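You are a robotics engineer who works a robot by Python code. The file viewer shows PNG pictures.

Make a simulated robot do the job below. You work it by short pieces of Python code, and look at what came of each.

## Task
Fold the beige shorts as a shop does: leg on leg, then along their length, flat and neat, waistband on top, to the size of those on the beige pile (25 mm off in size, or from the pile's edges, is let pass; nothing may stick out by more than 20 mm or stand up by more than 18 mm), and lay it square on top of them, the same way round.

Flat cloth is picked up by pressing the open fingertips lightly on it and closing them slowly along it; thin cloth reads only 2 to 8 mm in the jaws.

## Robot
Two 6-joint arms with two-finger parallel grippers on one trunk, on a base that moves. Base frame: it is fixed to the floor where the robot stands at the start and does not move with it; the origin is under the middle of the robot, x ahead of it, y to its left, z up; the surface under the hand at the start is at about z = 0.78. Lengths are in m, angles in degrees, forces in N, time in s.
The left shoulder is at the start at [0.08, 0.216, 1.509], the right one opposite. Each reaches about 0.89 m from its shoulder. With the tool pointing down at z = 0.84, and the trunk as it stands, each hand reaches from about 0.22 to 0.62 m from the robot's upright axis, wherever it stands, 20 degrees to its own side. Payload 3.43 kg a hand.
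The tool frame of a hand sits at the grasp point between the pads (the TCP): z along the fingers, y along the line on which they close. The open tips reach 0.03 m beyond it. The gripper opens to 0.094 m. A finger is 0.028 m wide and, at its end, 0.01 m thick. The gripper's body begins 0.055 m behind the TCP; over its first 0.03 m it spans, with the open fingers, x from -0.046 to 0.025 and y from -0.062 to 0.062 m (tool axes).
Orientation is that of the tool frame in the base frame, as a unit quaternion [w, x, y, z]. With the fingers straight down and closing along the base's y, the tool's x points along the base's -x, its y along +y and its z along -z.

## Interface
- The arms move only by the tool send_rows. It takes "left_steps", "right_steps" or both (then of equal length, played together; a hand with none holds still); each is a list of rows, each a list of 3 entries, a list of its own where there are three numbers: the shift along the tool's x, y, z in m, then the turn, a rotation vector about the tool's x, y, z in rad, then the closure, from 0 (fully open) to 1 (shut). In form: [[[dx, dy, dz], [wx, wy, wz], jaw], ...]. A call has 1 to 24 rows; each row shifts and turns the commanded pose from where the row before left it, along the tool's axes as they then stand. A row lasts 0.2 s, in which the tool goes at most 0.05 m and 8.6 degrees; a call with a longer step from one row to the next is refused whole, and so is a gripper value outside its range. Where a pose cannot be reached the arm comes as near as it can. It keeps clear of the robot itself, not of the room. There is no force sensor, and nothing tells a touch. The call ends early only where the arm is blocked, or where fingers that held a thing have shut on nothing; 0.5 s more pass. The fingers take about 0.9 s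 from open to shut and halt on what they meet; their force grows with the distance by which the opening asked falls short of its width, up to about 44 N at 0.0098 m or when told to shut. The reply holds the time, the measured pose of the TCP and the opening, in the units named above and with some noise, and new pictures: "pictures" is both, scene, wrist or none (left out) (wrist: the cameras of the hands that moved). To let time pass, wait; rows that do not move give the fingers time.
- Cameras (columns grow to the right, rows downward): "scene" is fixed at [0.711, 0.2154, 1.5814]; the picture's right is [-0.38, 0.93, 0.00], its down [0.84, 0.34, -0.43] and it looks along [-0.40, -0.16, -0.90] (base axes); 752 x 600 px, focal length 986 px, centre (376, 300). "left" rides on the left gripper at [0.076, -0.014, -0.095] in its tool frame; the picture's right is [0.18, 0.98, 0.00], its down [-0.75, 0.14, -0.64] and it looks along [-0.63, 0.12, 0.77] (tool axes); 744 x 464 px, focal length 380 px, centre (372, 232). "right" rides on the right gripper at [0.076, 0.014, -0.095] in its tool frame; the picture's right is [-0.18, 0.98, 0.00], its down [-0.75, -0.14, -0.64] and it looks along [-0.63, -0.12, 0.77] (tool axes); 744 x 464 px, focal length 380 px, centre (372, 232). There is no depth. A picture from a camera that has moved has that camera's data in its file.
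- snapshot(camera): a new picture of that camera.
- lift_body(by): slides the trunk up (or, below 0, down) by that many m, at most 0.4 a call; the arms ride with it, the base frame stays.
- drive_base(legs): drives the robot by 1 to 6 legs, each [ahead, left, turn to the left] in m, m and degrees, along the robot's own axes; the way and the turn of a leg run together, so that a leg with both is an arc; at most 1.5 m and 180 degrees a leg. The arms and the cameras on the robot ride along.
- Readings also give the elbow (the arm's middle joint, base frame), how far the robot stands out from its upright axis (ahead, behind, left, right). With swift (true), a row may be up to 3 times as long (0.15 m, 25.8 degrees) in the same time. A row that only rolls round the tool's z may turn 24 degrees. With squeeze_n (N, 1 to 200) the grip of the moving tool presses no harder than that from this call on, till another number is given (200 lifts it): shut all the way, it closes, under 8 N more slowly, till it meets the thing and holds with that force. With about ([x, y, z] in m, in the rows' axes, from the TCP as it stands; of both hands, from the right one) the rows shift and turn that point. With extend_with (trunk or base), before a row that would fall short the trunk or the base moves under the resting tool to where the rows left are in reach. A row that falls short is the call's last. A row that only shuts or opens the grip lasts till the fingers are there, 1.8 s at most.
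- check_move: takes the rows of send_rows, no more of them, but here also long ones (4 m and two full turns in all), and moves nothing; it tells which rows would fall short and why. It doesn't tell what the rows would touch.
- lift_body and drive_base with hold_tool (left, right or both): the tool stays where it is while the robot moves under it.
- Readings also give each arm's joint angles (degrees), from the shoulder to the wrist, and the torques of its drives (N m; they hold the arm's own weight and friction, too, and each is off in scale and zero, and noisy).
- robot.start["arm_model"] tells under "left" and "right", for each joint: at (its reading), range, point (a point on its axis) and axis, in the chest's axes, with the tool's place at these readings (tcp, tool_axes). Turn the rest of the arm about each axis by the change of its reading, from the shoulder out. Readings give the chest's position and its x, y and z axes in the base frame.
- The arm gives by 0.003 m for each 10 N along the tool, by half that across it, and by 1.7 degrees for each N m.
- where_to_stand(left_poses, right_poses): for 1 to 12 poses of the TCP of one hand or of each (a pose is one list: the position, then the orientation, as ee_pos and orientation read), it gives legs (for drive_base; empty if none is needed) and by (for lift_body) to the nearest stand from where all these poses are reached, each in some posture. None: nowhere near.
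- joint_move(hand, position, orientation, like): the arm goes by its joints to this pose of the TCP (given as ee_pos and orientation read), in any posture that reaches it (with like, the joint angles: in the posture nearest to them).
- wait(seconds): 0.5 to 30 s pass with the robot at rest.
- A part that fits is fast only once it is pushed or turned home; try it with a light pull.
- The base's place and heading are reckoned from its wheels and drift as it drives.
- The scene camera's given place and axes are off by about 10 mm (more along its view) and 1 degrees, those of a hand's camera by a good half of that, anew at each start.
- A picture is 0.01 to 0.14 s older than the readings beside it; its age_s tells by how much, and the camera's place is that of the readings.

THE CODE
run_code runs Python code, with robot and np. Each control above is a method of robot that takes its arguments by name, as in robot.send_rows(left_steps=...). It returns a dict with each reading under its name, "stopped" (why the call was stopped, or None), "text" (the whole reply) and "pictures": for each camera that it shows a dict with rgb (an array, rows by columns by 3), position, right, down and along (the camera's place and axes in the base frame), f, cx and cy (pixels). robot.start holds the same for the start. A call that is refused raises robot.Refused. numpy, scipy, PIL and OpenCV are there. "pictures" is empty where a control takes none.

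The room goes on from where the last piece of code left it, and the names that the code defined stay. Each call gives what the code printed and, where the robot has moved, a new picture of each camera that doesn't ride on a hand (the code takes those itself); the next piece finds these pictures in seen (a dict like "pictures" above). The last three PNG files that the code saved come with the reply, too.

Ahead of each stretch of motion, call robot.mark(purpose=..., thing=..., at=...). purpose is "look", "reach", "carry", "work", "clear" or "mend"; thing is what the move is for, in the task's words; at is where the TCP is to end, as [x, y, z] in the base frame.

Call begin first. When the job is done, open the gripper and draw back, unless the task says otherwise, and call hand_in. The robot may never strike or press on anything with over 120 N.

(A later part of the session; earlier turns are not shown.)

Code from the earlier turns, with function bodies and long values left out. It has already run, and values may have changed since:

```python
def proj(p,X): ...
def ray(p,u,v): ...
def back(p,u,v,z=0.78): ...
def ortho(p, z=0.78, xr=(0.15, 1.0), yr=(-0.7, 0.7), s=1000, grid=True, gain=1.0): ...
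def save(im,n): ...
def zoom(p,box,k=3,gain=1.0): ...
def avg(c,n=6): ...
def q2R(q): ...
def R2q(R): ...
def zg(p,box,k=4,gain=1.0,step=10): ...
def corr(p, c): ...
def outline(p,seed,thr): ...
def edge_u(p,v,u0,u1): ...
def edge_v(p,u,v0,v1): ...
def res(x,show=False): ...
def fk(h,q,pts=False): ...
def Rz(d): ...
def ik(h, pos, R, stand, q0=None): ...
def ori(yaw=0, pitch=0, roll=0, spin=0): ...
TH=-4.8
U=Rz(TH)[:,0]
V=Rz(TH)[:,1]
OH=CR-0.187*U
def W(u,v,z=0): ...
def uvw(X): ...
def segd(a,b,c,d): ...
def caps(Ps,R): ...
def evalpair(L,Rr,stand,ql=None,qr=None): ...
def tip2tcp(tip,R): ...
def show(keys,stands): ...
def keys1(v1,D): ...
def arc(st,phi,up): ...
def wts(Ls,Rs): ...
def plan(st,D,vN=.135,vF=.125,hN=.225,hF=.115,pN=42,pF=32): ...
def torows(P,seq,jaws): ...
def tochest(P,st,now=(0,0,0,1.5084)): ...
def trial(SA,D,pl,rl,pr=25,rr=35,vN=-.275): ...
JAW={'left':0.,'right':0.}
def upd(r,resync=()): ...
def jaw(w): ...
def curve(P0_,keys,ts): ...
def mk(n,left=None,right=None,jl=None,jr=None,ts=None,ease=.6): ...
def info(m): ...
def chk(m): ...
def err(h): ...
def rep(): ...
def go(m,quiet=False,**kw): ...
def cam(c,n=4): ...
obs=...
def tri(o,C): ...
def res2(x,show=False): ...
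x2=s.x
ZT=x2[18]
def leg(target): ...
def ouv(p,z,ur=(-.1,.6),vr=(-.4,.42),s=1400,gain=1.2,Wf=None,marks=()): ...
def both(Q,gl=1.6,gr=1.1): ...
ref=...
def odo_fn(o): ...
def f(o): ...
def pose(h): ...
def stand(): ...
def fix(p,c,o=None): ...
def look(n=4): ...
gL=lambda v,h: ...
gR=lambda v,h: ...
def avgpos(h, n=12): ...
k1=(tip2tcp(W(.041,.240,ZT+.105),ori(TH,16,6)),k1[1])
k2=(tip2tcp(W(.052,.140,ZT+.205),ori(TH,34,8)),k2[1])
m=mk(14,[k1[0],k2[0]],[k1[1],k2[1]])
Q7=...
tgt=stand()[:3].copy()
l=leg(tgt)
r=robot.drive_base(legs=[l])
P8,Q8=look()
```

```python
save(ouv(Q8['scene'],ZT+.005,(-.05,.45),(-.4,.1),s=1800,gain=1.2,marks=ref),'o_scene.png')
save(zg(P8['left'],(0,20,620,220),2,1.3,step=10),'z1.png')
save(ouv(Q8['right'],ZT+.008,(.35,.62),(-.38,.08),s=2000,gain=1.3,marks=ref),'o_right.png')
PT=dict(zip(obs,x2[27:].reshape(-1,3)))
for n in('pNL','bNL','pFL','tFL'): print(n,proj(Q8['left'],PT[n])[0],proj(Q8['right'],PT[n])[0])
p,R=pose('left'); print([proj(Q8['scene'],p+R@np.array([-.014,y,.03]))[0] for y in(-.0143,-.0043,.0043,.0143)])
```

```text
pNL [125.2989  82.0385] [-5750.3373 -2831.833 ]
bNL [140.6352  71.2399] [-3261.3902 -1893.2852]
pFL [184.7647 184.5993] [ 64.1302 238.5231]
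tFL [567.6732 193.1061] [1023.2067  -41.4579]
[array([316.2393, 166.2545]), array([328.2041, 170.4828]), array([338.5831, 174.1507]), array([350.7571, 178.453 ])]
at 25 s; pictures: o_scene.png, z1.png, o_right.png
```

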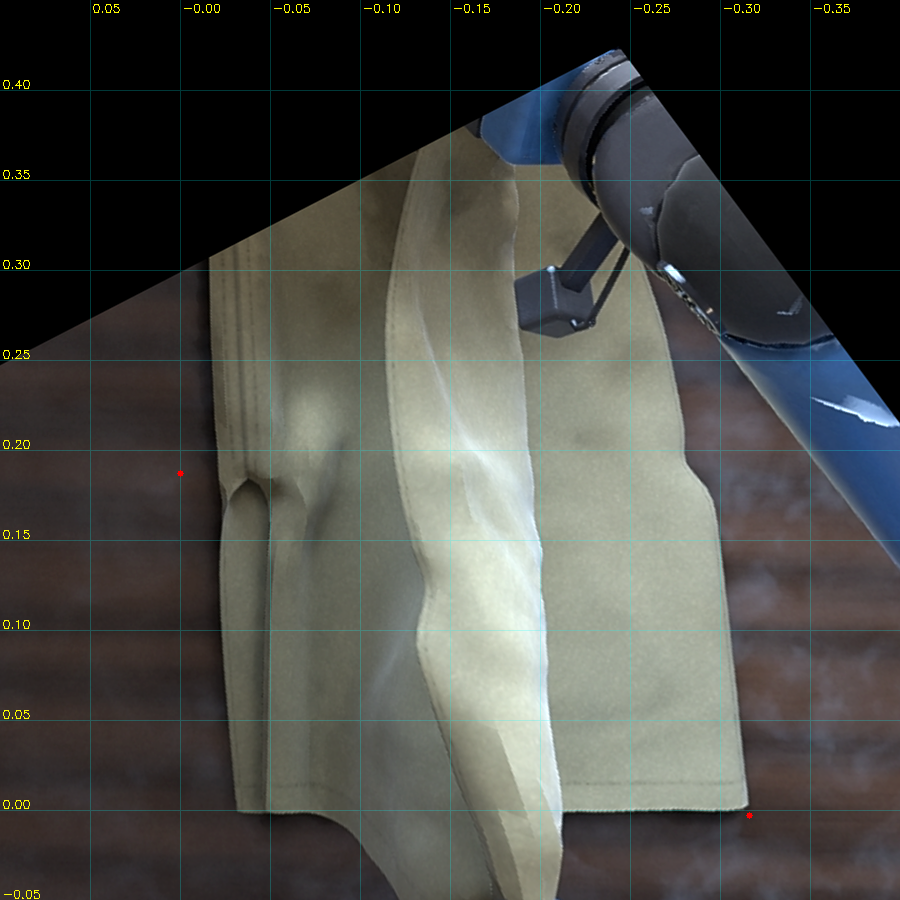

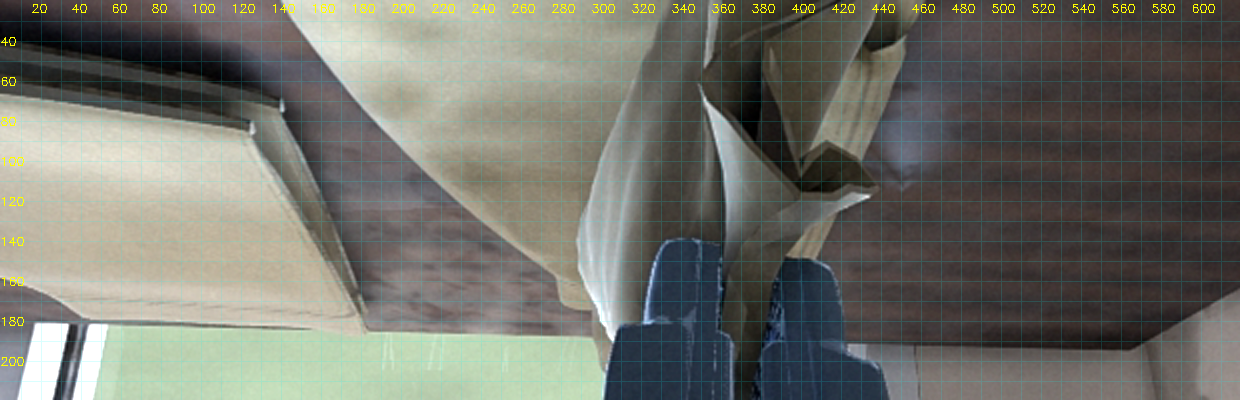

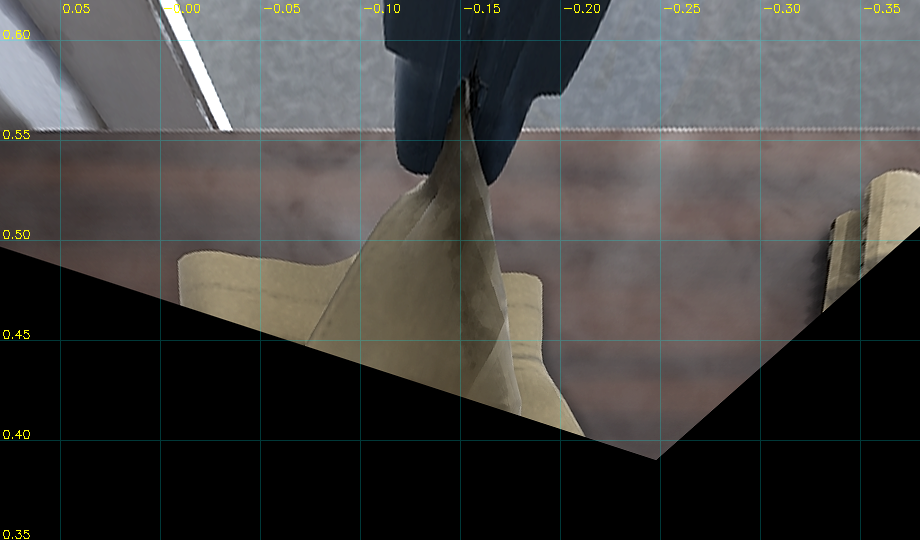

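```python
R1=(tip2tcp(W(.05,-.03,ZT+.242),ori(TH,37,10)),tip2tcp(W(.445,-.018,ZT+.138),ori(TH,28,12)))
R2=(tip2tcp(W(.044,-.14,ZT+.14),ori(TH,22,16)),tip2tcp(W(.448,-.075,ZT+.085),ori(TH,26,26)))
R3=(tip2tcp(W(.038,-.252,ZT+.02),ori(TH,8,24)),tip2tcp(W(.45,-.133,ZT+.03),ori(TH,26,40)))
show([R1,R2,R3],[stand()]*3)
robot.mark(purpose='mend',thing='beige shorts: bring the crease back onto the centre seam',at=[float(v) for v in R1[0][0]])
m=mk(9,[R1[0]],[R1[1]],ease=.9)
if chk(m):
    go(m); P9,Q9=look(); save(both(Q9,1.3,1.3),'hands.png'); save(ouv(Q9['scene'],ZT+.005,(-.05,.45),(-.4,.1),s=1800,gain=1.2,marks=ref),'o_scene.png')
```

```text
eL 0.000 eR 0.000 gap 0.173 [  -6.   13.  137.   14. -114.  -28.] [-11.  56.  41. -16. -71.  56.] elb [0.07 0.01 0.95] [ 0.44 -0.16  1.12]
eL 0.000 eR 0.000 gap 0.122 [ -34.    2.  132.  -13. -110.  -17.] [ -3.  37.  64.  -1. -65.  50.] elb [ 0.02 -0.04  0.93] [ 0.41 -0.24  1.03]
eL 0.000 eR 0.000 gap 0.021 [ -58.    3.  108.  -27. -108.    7.] [  5.  25.  70.  16. -51.  40.] elb [ 0.02 -0.07  0.93] [ 0.38 -0.3   0.98]
left 9 max step 0.0162 0.6
right 9 max step 0.021 0.7
every row is in reach
t 27.4 stand [ 0.0303 -0.2665 35.89    1.2937]
left tip uvz [ 0.05   -0.0287  1.0219] err mm [ 0.1  1.3 -0.3] deg [-0.2 -0.   0.2] w 0.0086 q [-5.7, 13.0, 0.0, 137.4, 14.8, -113.7, -27.8] tq [-0.63, 11.91, -1.39, 5.06, -0.25, 0.81, -0.01]
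right tip uvz [ 0.4443 -0.0173  0.9182] err mm [-0.7  0.8  0. ] deg [-0.  -0.1  0.2] w 0.0047 q [-11.1, 55.5, 0.0, 41.5, -15.8, -71.0, 56.5] tq [0.91, 23.78, -0.01, 7.53, -0.17, 0.44, 0.12]
at 28 s; pictures: scene, hands.png, o_scene.png
```

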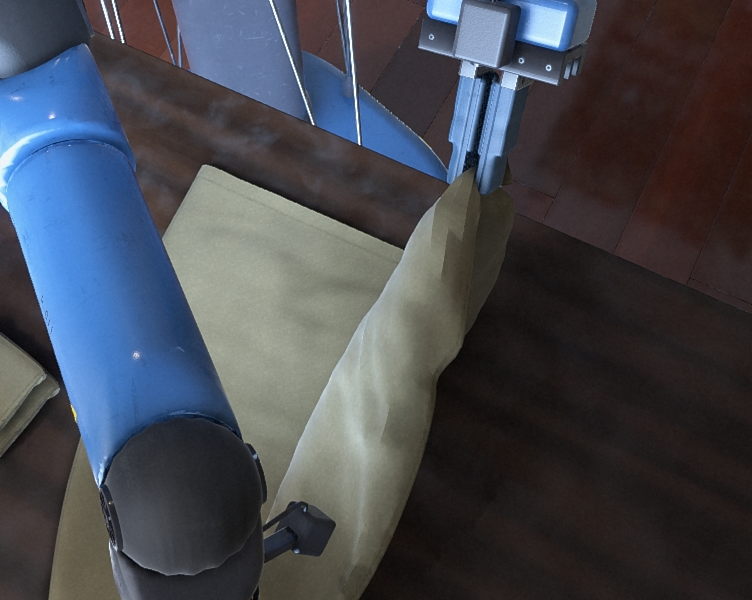

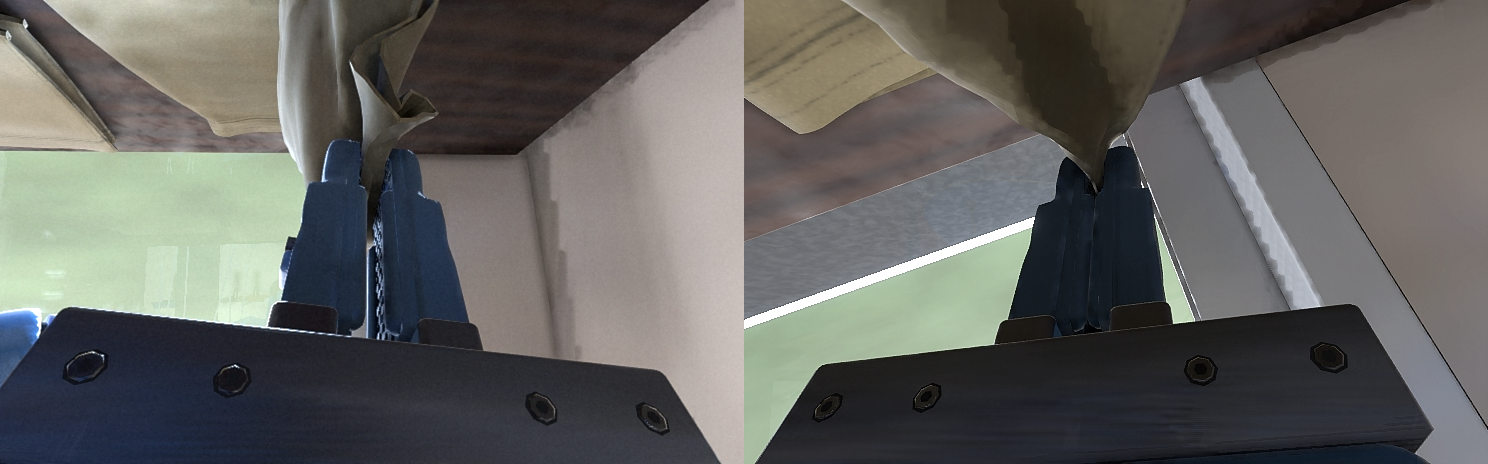

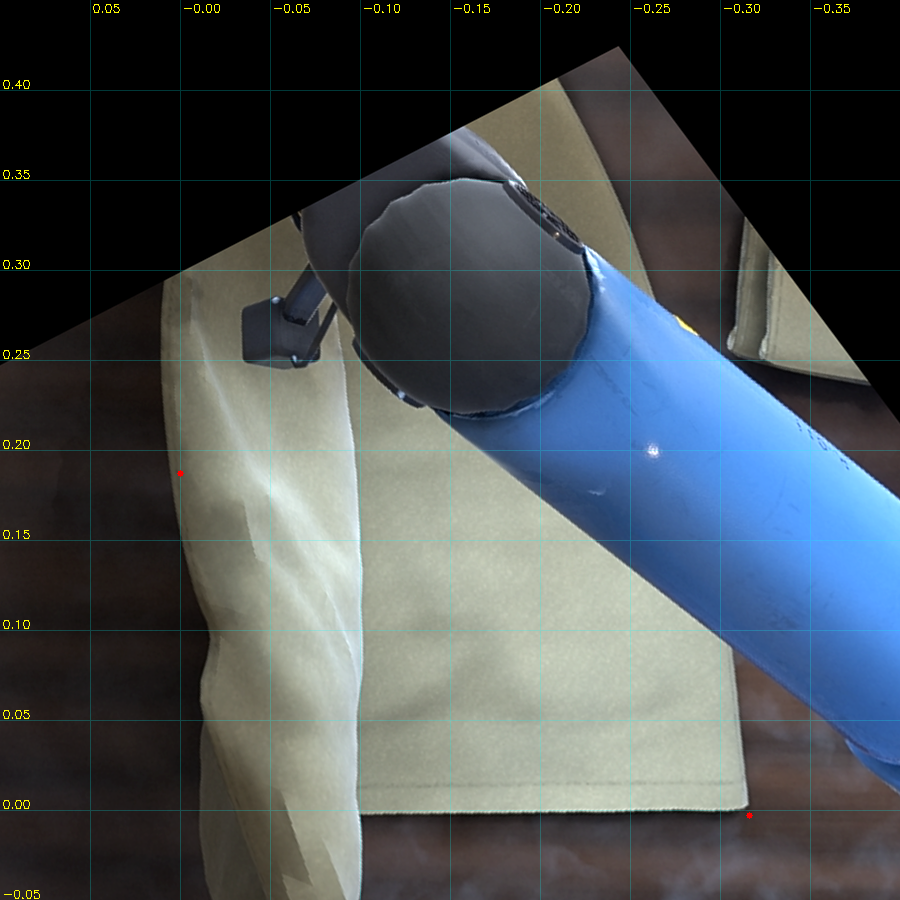

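```python
R15=(tip2tcp(W(.047,-.055,ZT+.205),ori(TH,33,12)),tip2tcp(W(.446,-.028,ZT+.117),ori(TH,27,16)))
R2=(tip2tcp(W(.043,-.135,ZT+.13),ori(TH,21,17)),tip2tcp(W(.448,-.068,ZT+.08),ori(TH,26,27)))
robot.mark(purpose='work',thing='beige shorts: lay the left leg on the right',at=[float(v) for v in R3[0][0]])
m=mk(12,[R15[0],R2[0]],[R15[1],R2[1]],ts=[0,.33,1])
if chk(m):
    go(m); P9,Q9=look(); save(both(Q9,1.3,1.3),'hands.png'); save(ouv(Q9['scene'],ZT+.008,(-.05,.45),(-.4,.1),s=1800,gain=1.2,marks=ref),'o_scene.png')
```

```text
left 12 max step 0.017 2.0
right 12 max step 0.0092 1.7
every row is in reach
t 31.2 stand [ 0.0303 -0.2665 35.89    1.2937]
left tip uvz [ 0.043  -0.1344  0.9098] err mm [ 0.   0.7 -0.3] deg [-0.1 -0.1 -0.2] w 0.0085 q [-33.2, 1.1, 0.0, 131.4, -13.4, -108.3, -17.9] tq [-0.06, 9.89, -1.23, 5.82, -0.49, 0.49, -0.03]
right tip uvz [ 0.4477 -0.0671  0.8598] err mm [-0.2  1.  -0.3] deg [-0.2  0.2 -0. ] w 0.0047 q [-3.9, 37.8, 0.0, 62.2, -1.3, -63.4, 51.3] tq [0.53, 21.08, -0.05, 7.22, 0.06, 0.75, 0.18]
at 31 s; pictures: scene, hands.png, o_scene.png
```

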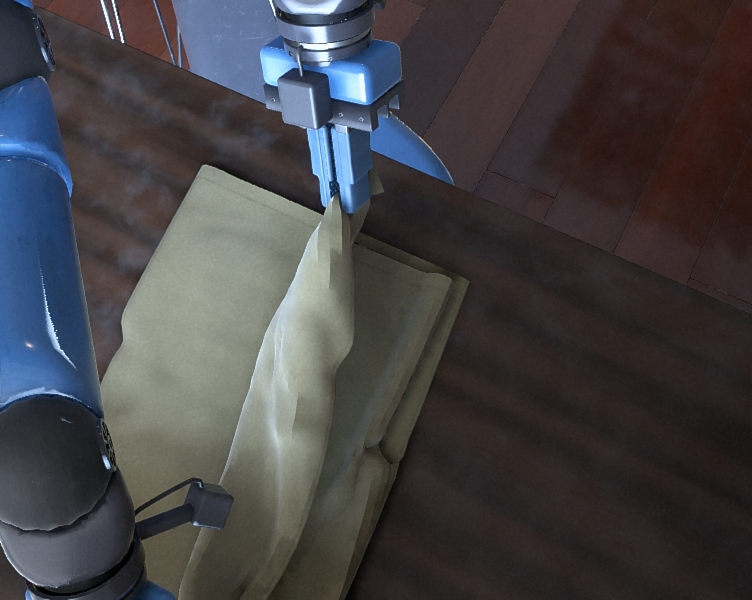

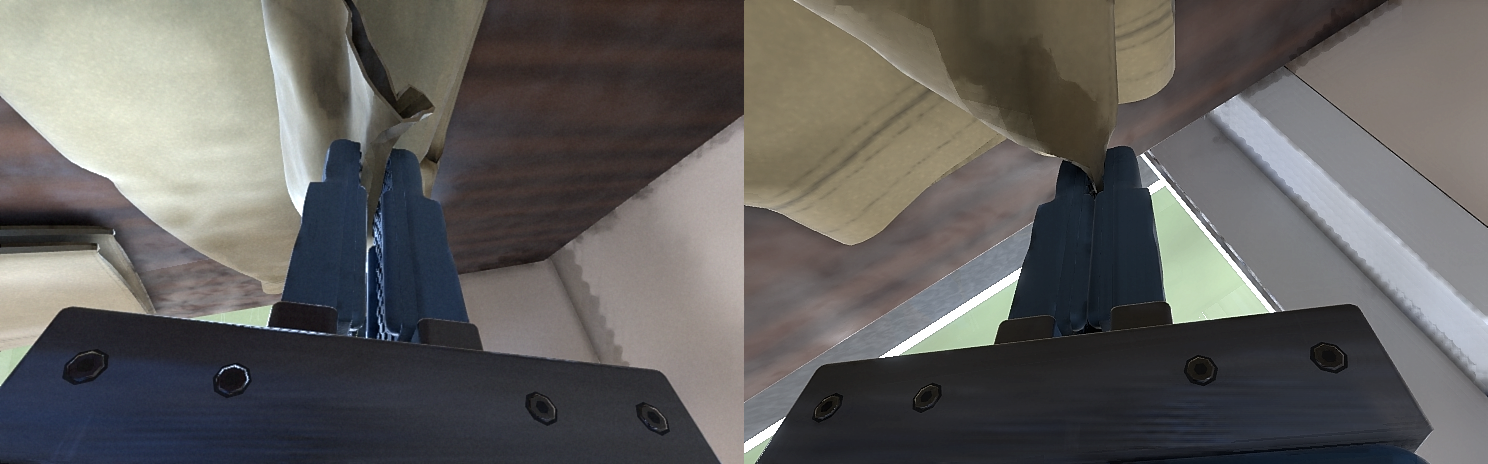

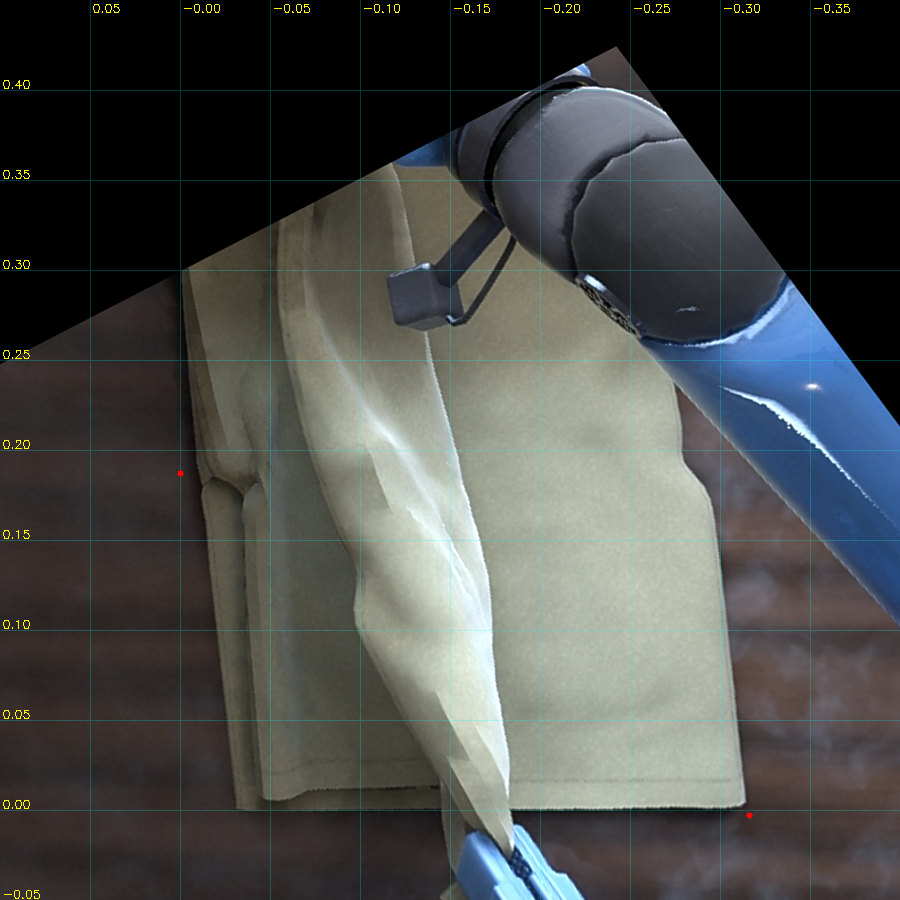

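```python
R3=(tip2tcp(W(.033,-.256,ZT+.022),ori(TH,8,25)),tip2tcp(W(.447,-.135,ZT+.032),ori(TH,24,42)))
m=mk(12,[R3[0]],[R3[1]])
if chk(m):
    go(m); P9,Q9=look(); save(both(Q9,1.3,1.3),'hands.png'); save(ouv(Q9['scene'],ZT+.01,(-.05,.45),(-.4,.1),s=1800,gain=1.2,marks=ref),'o_scene.png')
```

```text
left 12 max step 0.0178 1.6
right 12 max step 0.0096 1.6
left hand would fall short: row 11, 12 (row 11: the arm would meet the robot's body; short by 0.011 m and 1.0 degrees; the last pose is in reach with the trunk moved by 0.05 m; with extend_with the robot looks for a place from which the rows are in reach)
at 31 s; pictures: scene
```

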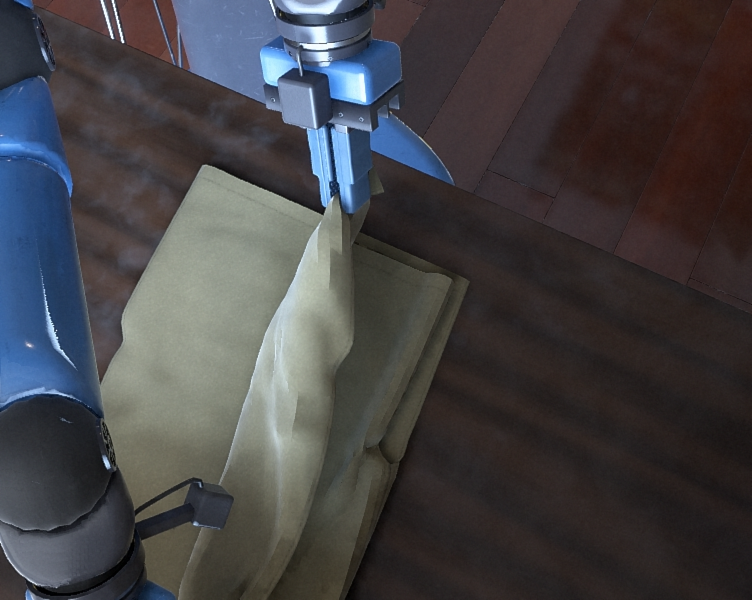

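```python
for pl,rl in[(12,22),(10,20),(8,18)]:
    R3=(tip2tcp(W(.033,-.256,ZT+.022),ori(TH,pl,rl)),tip2tcp(W(.447,-.135,ZT+.032),ori(TH,24,42)))
    m=mk(12,[R3[0]],[R3[1]]); print(pl,rl)
    if chk(m):
        go(m); P9,Q9=look(); save(both(Q9,1.3,1.3),'hands.png'); save(ouv(Q9['scene'],ZT+.01,(-.05,.45),(-.4,.1),s=1800,gain=1.2,marks=ref),'o_scene.png'); break
```

```text
12 22
left 12 max step 0.0177 1.1
right 12 max step 0.0096 1.6
every row is in reach
t 33.9 stand [ 0.0303 -0.2665 35.89    1.2937]
left tip uvz [ 0.0335 -0.2557  0.8027] err mm [0.3 0.4 0.5] deg [-0.2 -0.2 -0.2] w 0.0085 q [-58.4, -0.6, 0.0, 112.7, -25.1, -104.7, 7.0] tq [0.06, 8.57, -1.06, 6.93, -0.55, -0.01, -0.05]
right tip uvz [ 0.4465 -0.1346  0.8116] err mm [-0.5  0.4 -0.6] deg [ 0.  -0.1 -0. ] w 0.0047 q [6.0, 24.0, 0.0, 71.5, 20.0, -52.1, 38.1] tq [0.31, 17.43, -0.11, 7.53, 0.51, 0.85, 0.14]
at 34 s; pictures: scene, hands.png, o_scene.png
```

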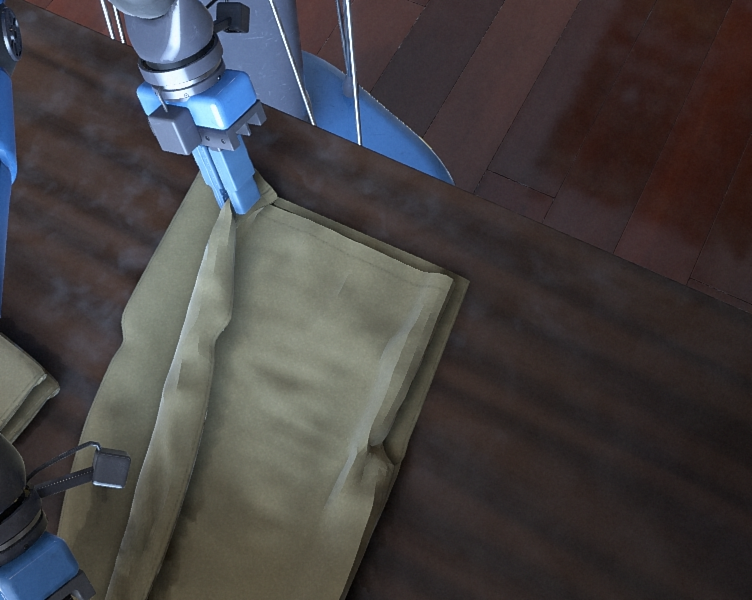

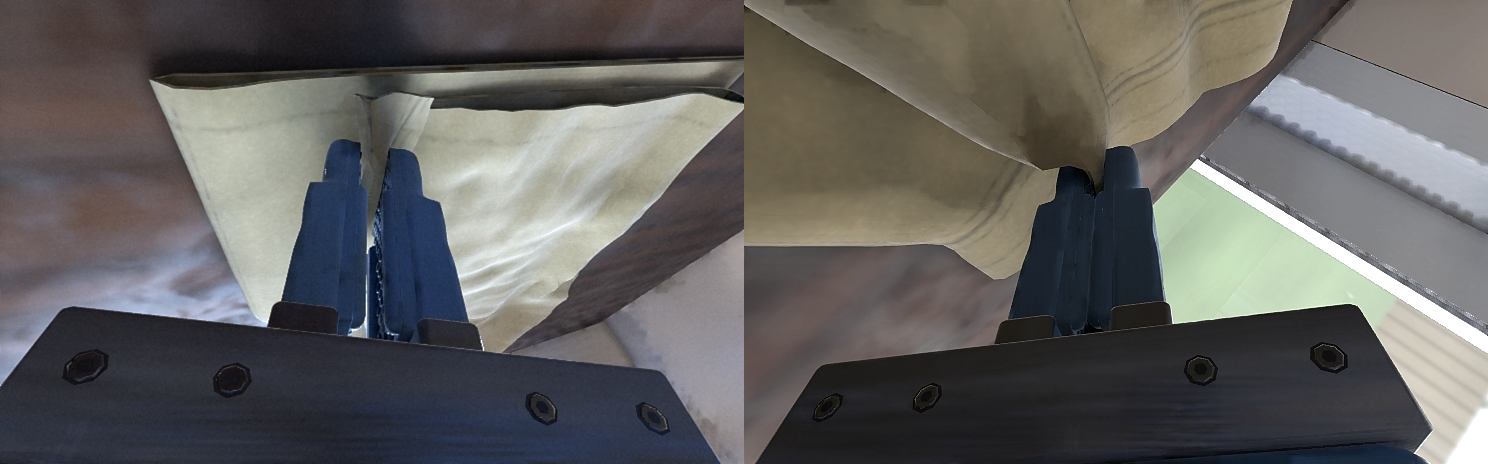

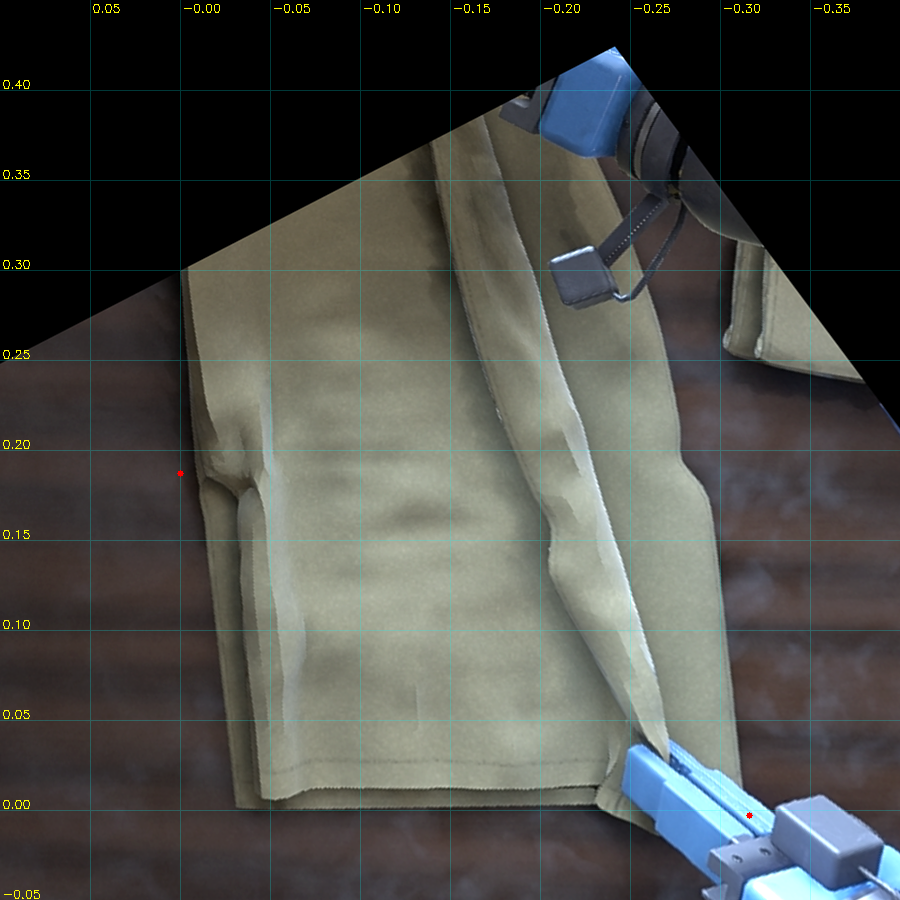

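```python
robot.mark(purpose='clear',thing='beige shorts: let go of the left leg',at=[float(v) for v in W(.033,-.265,ZT+.055)])
A=(tip2tcp(W(.033,-.264,ZT+.026),ori(TH,10,14)),tip2tcp(W(.447,-.143,ZT+.038),ori(TH,24,28)))
m=mk(6,[A[0]],[A[1]],jl=jaw(.05),jr=jaw(.05))
if chk(m):
    go(m); P9,Q9=look(); save(both(Q9,1.3,1.3),'hands.png'); save(ouv(Q9['scene'],ZT+.01,(-.05,.45),(-.4,.1),s=1800,gain=1.2,marks=ref),'o_scene.png')
```

```text
left 6 max step 0.0015 1.7
right 6 max step 0.0021 3.0
every row is in reach
t 36.0 stand [ 0.0303 -0.2665 35.89    1.2937]
left tip uvz [ 0.0336 -0.2638  0.8059] err mm [ 0.7  0.2 -0.2] deg [-0.2  0.1 -0. ] w 0.0495 q [-54.4, 0.7, 0.0, 114.0, -16.4, -107.4, 6.4] tq [0.05, 10.43, -1.3, 6.89, -0.64, 0.13, -0.08]
right tip uvz [ 0.4461 -0.1419  0.8173] err mm [-0.8  1.2 -0.9] deg [-0.1  0.1  0.2] w 0.0497 q [2.8, 28.0, 0.0, 71.6, 5.6, -63.9, 43.2] tq [0.53, 18.18, -0.08, 6.82, 0.29, 0.54, 0.14]
at 36 s; pictures: scene, hands.png, o_scene.png
```

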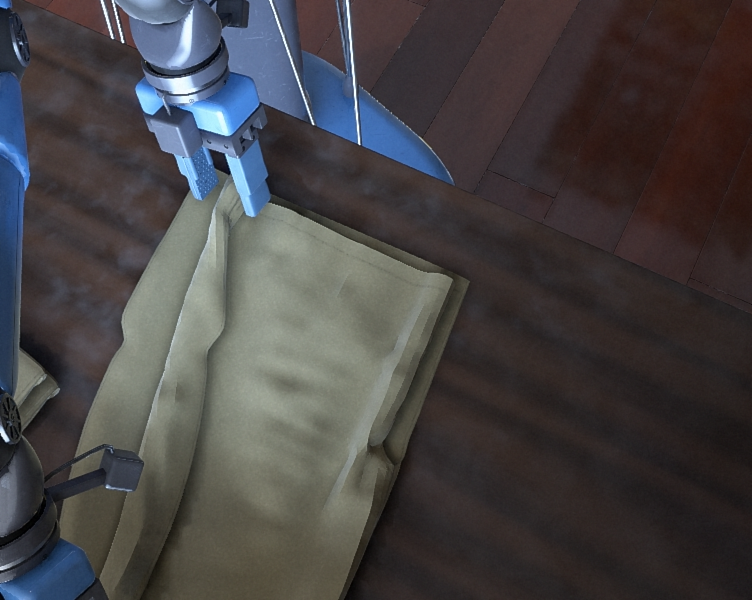

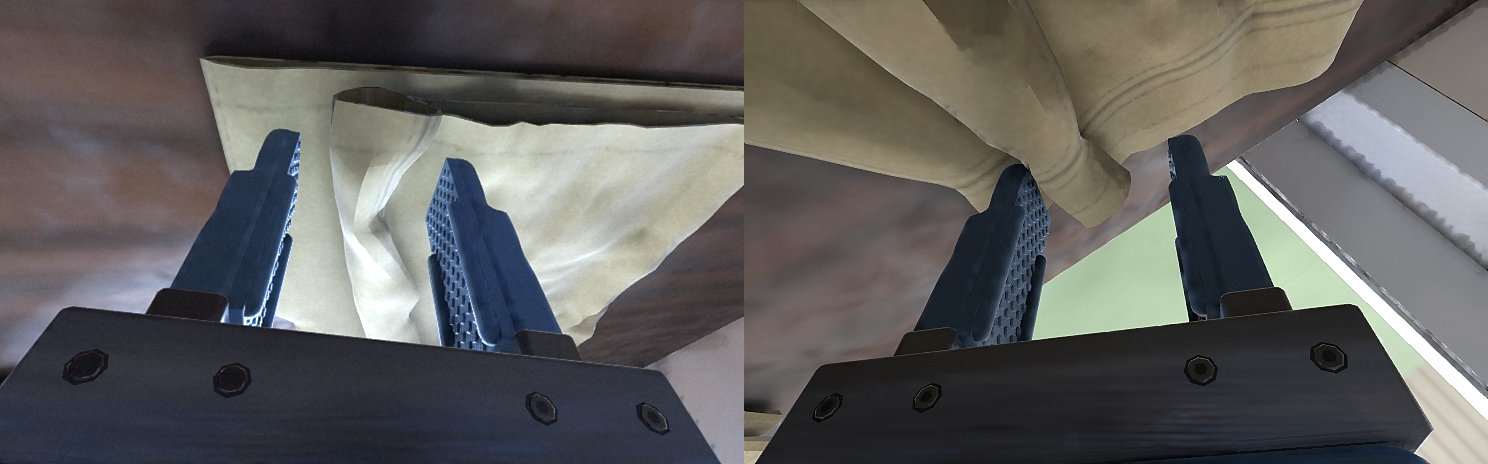

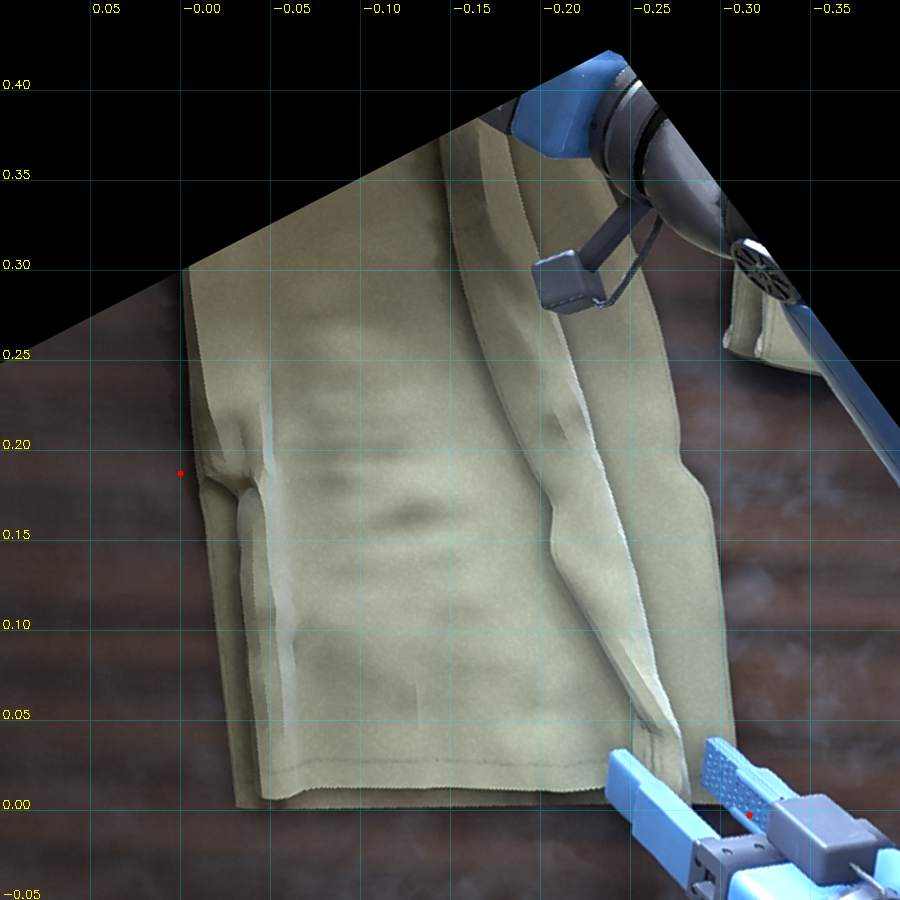

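```python
def ftip(u,v,h,R,w,side=1):
    # TCP so that the inner lower edge of the finger on tool side 'side' is at (u,v), its lowest corner h above the table
    cs=[R@np.array([sx*.014,side*(w/2+t),.03]) for sx in(-1,1) for t in(0,.01)]
    c=R@np.array([0,side*w/2,.03]); p=W(u,v,0)-c; p[2]=ZT+h-min(k[2] for k in cs); return (p,R)
Lk=[ftip(.04,-.235,.012,ori(TH,8,-4),.05),ftip(.04,-.28,.011,ori(TH,8,-10),.05),ftip(.04,-.315,.013,ori(TH,8,-12),.05),ftip(.04,-.325,.045,ori(TH,10,-12),.05)]
Rk=[ftip(.445,-.108,.018,ori(TH,24,4),.05),ftip(.445,-.15,.019,ori(TH,24,-8),.05),ftip(.445,-.19,.026,ori(TH,24,-10),.05),ftip(.44,-.205,.06,ori(TH,22,-10),.05)]
show(list(zip(Lk,Rk)),[stand()]*4)
robot.mark(purpose='work',thing='beige shorts: brush the curled edge flat',at=[float(v) for v in Lk[-1][0]])
m=mk(18,Lk,Rk,ts=[0,.28,.55,.8,1],ease=.3)
if chk(m):
    go(m); P9,Q9=look(); save(both(Q9,1.3,1.3),'hands.png'); save(ouv(Q9['scene'],ZT+.01,(-.05,.45),(-.4,.1),s=1800,gain=1.2,marks=ref),'o_scene.png')
```

```text
eL 0.000 eR 0.000 gap 0.061 [ -42.    2.  113.    4. -106.    3.] [ -4.  41.  50. -15. -72.  48.] elb [ 0.02 -0.05  0.93] [ 0.42 -0.22  1.05]
eL 0.000 eR 0.000 gap 0.045 [ -45.    2.  112.   10. -105.    9.] [ -5.  42.  50. -23. -81.  45.] elb [ 0.02 -0.05  0.93] [ 0.43 -0.22  1.05]
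eL 0.000 eR 0.000 gap 0.029 [ -50.    2.  112.   11. -104.   13.] [ -2.  36.  61. -23. -86.  40.] elb [ 0.02 -0.06  0.93] [ 0.41 -0.24  1.02]
eL 0.000 eR 0.000 gap 0.023 [ -52.    3.  117.   10. -108.   16.] [ -1.  35.  69. -22. -94.  36.] elb [ 0.02 -0.06  0.93] [ 0.41 -0.25  1.02]
left 18 max step 0.0129 3.7
right 18 max step 0.0115 4.7
every row is in reach
t 40.0 stand [ 0.0303 -0.2665 35.89    1.2937]
left tip uvz [ 0.0399 -0.349   0.8351] err mm [-0.1  0.4  0.3] deg [ 0. -0.  0.] w 0.0495 q [-51.3, 2.7, 0.0, 117.6, 10.3, -107.8, 15.7] tq [-0.15, 10.41, -1.32, 6.34, -0.1, 0.32, -0.02]
right tip uvz [ 0.4394 -0.2294  0.8507] err mm [-0.6  0.1 -0.7] deg [0.3 0.1 0.2] w 0.0497 q [-1.2, 35.1, 0.0, 70.1, -21.6, -94.2, 36.4] tq [0.22, 19.39, -0.09, 6.29, -0.38, 0.2, 0.13]
at 40 s; pictures: scene, hands.png, o_scene.png
```

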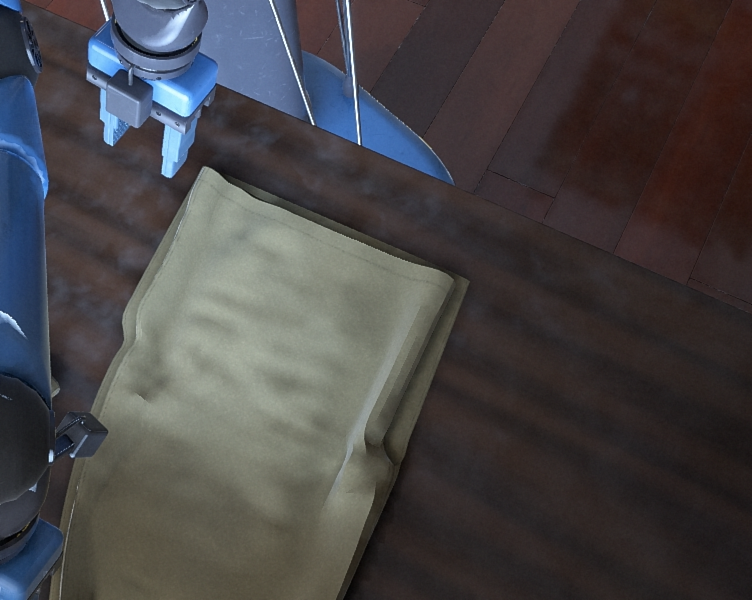

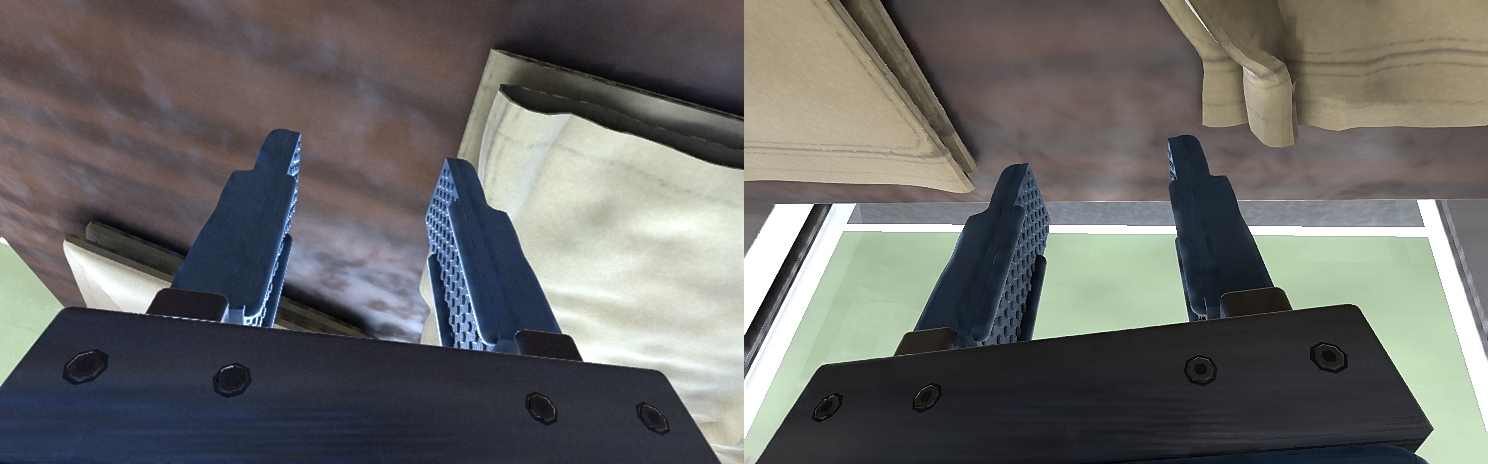

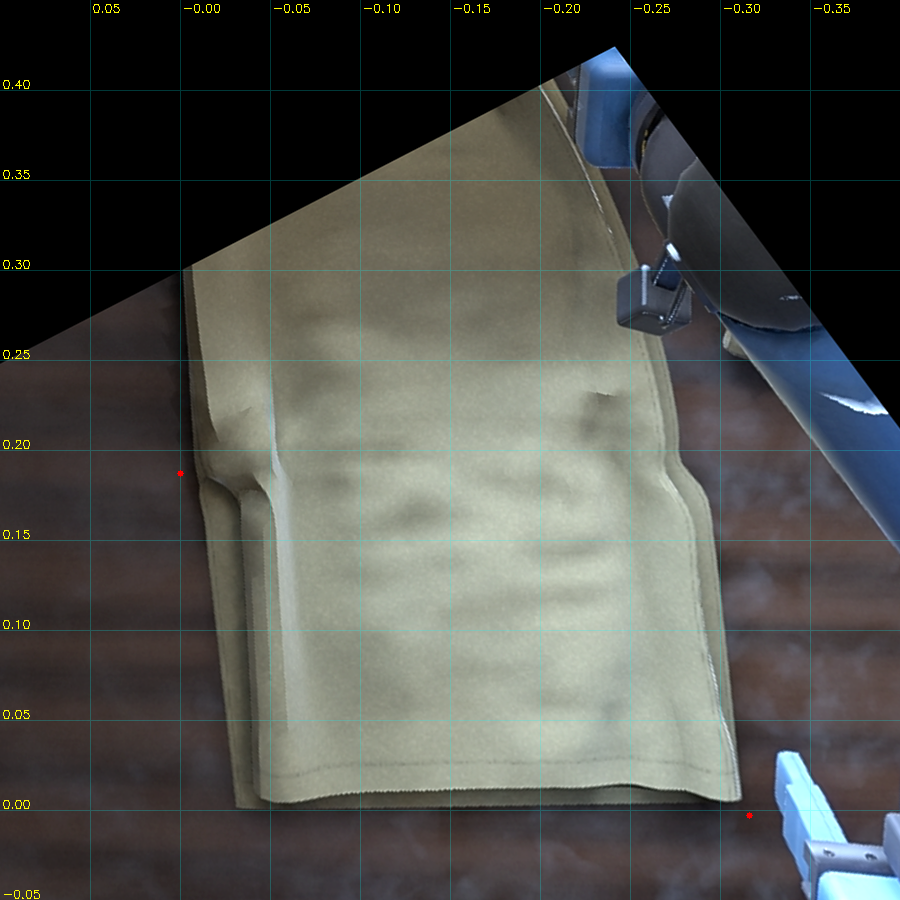

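```python
save(zg(P9['right'],(380,0,744,200),4,1.4,step=20),'z1.png')
save(zoom(P9['scene'],(280,240,500,600),3.5,1.5),'z2.png')
save(zoom(P9['left'],(420,20,744,464),2.5,1.0),'z3.png')
```

```text
at 40 s; pictures: z1.png, z2.png, z3.png
```

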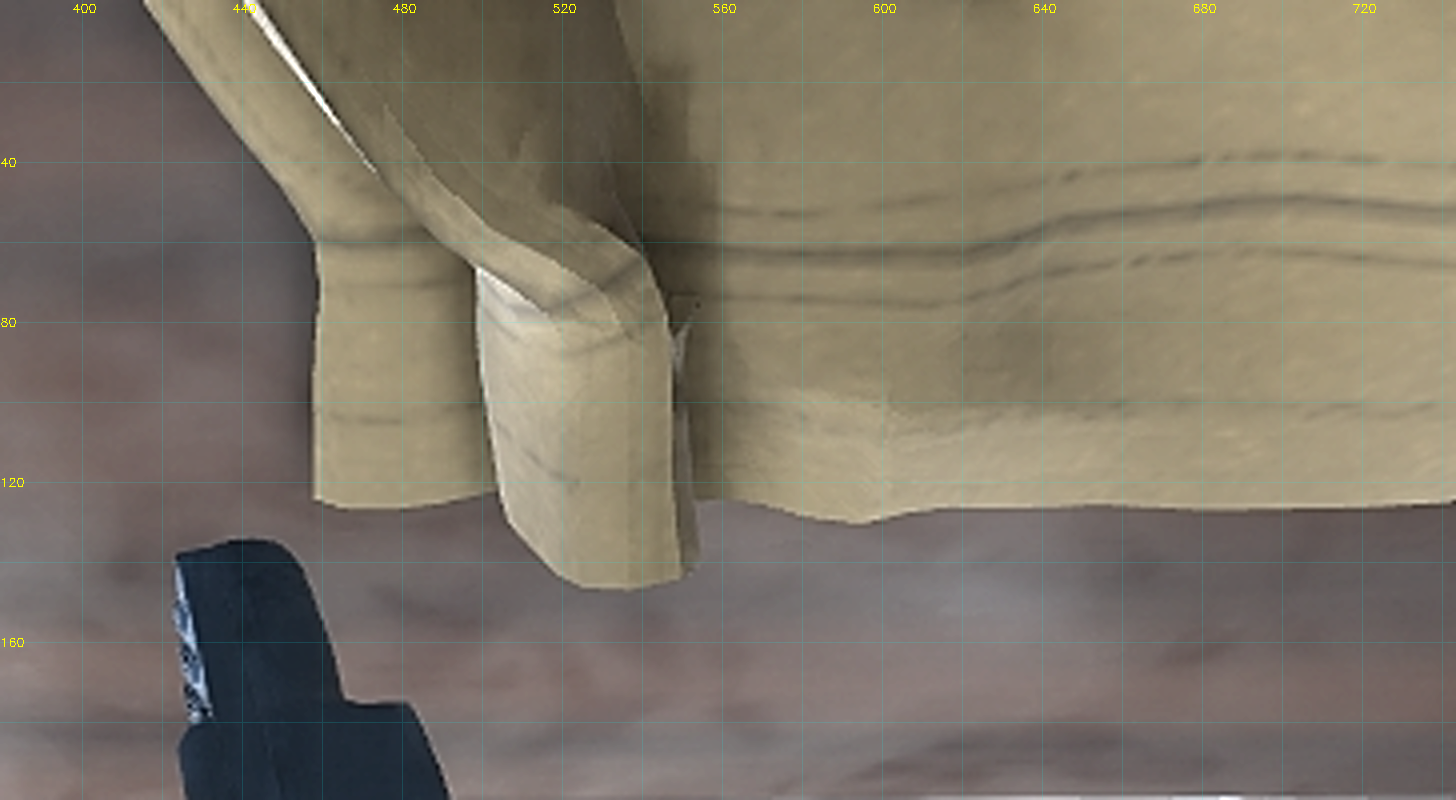

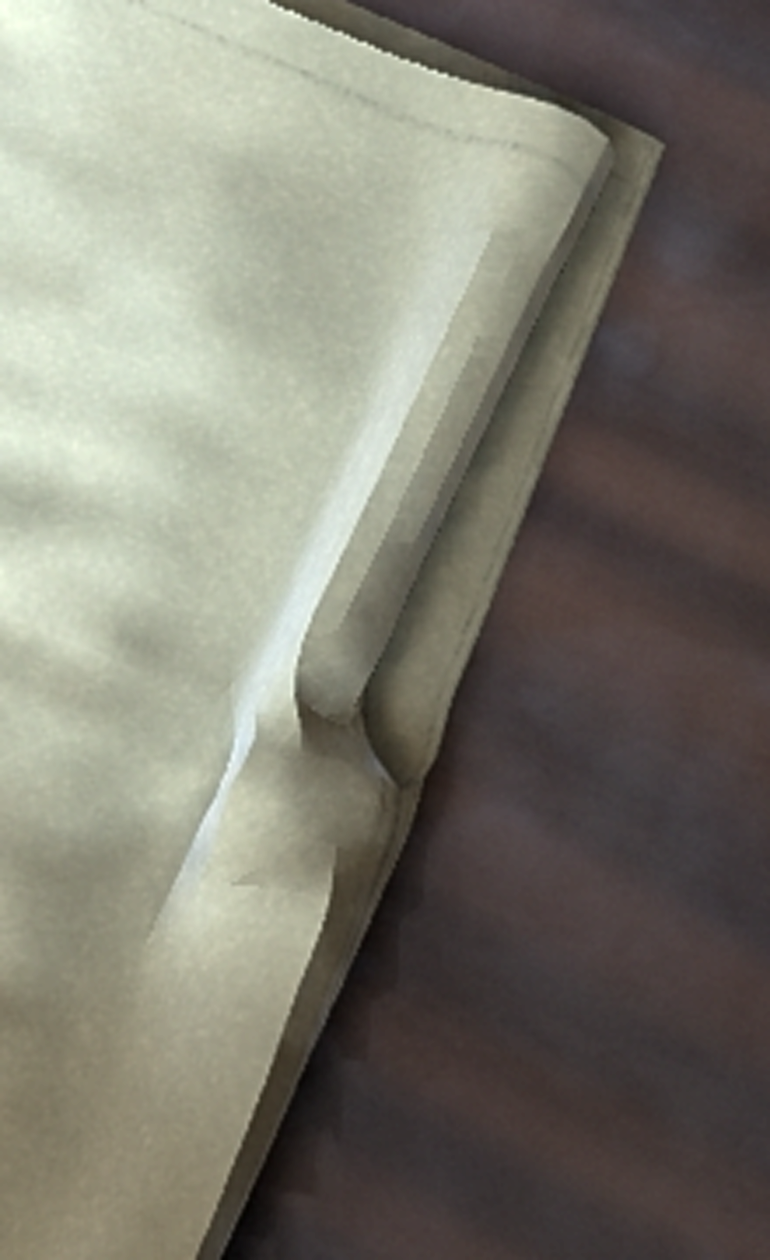

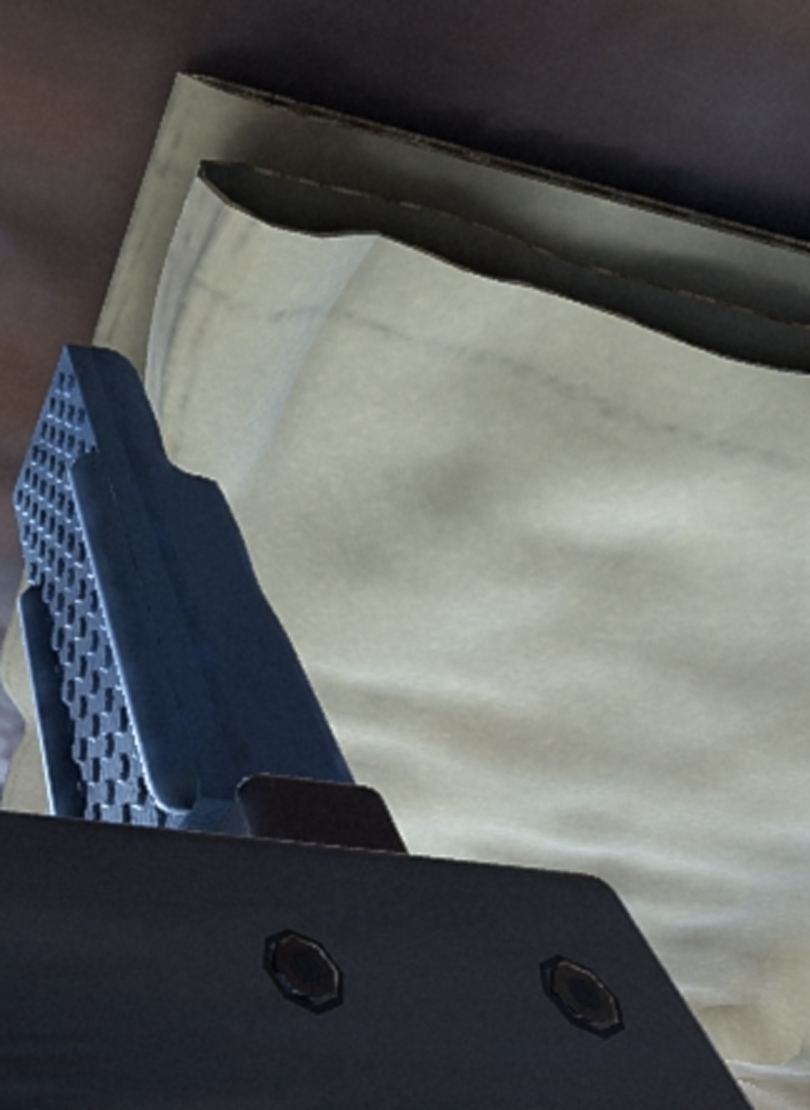

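```python
def backu(p,u_,v_,u0):
    d=ray(p,u_,v_); o=p['position']; t=(u0-(o-OH)@U)/(d@U); X=uvw(o+t*d); X[2]-=ZT; return X
for n,uv,u0 in [('lower corner',(458,124),.473),('curl top',(532,146),.473),('curl left',(553,140),.473),('curl right',(506,130),.473),('top layer edge',(620,126),.473),('edge',(740,125),.473),('seam lower',(458,60),.433),('seam flat',(570,62),.433),('seam curl',(520,76),.433),('seam curl l',(540,64),.433)]:
    print(n,backu(Q9['right'],*uv,u0))
print(uvw(Q9['right']['position']))
```

```text
lower corner [ 0.473  -0.1913  0.0124]
curl top [ 0.473  -0.1571  0.0281]
curl left [ 0.473  -0.1475  0.025 ]
curl right [ 0.473  -0.1683  0.0176]
top layer edge [ 0.473  -0.1176  0.018 ]
edge [ 0.473  -0.0704  0.0202]
seam lower [ 0.433  -0.1925  0.0144]
seam flat [ 0.433  -0.1501  0.0203]
seam curl [ 0.433  -0.1689  0.0262]
seam curl l [ 0.433  -0.161   0.0203]
[ 0.3215 -0.1962  0.9329]
at 40 s; pictures: none, as the robot has not moved
```

```python
def ctip(u,v,h,R,w=0.0,Wf=None):
    # TCP so that the tips' middle is over (u,v) and their lowest corner is h above the table
    Wf=Wf or W
    cs=[R@np.array([sx*.014,sy*(w/2+.01),.03]) for sx in(-1,1) for sy in(-1,1)]
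    p=Wf(u,v,0)-.03*R[:,2]; p[2]=ZT+h-min(k[2] for k in cs); return (p,R)
Rb=ori(TH,14,14)
Rk=[ctip(.452,-.16,.05,ori(TH,18,6)),ctip(.456,-.120,.03,Rb),ctip(.456,-.124,.013,Rb),ctip(.456,-.15,.012,Rb),ctip(.456,-.174,.011,Rb),ctip(.456,-.177,.006,ori(TH,13,11))]
for k in Rk: print(ik('right',*k,stand())[:2])
robot.mark(purpose='mend',thing='beige shorts: brush the curled waistband end flat',at=[float(v) for v in Rk[-1][0]])
m=mk(20,None,Rk,jr=list(np.minimum(1,np.linspace(JAW['right'],1,6)[1:]))+[1.]*15,ts=[0,.17,.32,.47,.66,.87,1],ease=.2)
if chk(m):
    go(m); Pa,Qa=look(); save(zoom(Qa['right'],(0,0,744,330),2,1.3),'r.png')
```

```text
(array([  0.1489,  40.5002,   0.    ,  58.8783,  -7.2781, -81.8968,  41.4085]), np.float64(9.3668927405402e-16))
(array([  0.7781,  45.63  ,   0.    ,  45.6273,   1.4924, -71.6332,  41.4133]), np.float64(2.4667712158415125e-11))
(array([  1.0708,  45.4755,   0.    ,  42.8507,   1.6257, -68.7113,  41.0174]), np.float64(1.4010586834810646e-10))
(array([  3.0343,  41.0174,   0.    ,  50.9936,   2.2795, -72.4609,  39.0699]), np.float64(1.419751258551258e-13))
(array([  4.9439,  37.6296,   0.    ,  56.9456,   2.9098, -75.1086,  37.2073]), np.float64(1.326040695160446e-12))
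(array([  4.4936,  39.563 ,   0.    ,  53.0752,   1.0092, -75.72  ,  37.3492]), np.float64(1.1499515736183015e-11))
right 20 max step 0.0179 4.7
every row is in reach
t 44.3 stand [ 0.0303 -0.2665 35.89    1.2938]
left tip uvz [ 0.04   -0.3485  0.8349] err mm [0.  0.9 0.1] deg [ 0. -0.  0.] w 0.0495 q [-51.2, 2.7, 0.0, 117.6, 10.3, -107.7, 15.7] tq [-0.27, 10.4, -1.15, 6.06, -0.14, 0.29, -0.04]
right tip uvz [ 0.4558 -0.1755  0.7913] err mm [-0.1  1.4  0.2] deg [ 0.3  0.  -0.2] w 0.0 q [4.3, 39.2, 0.0, 53.9, 1.1, -75.9, 37.9] tq [0.79, 18.91, -0.09, 6.6, -0.16, 0.02, 0.13]
at 44 s; pictures: scene, r.png
```

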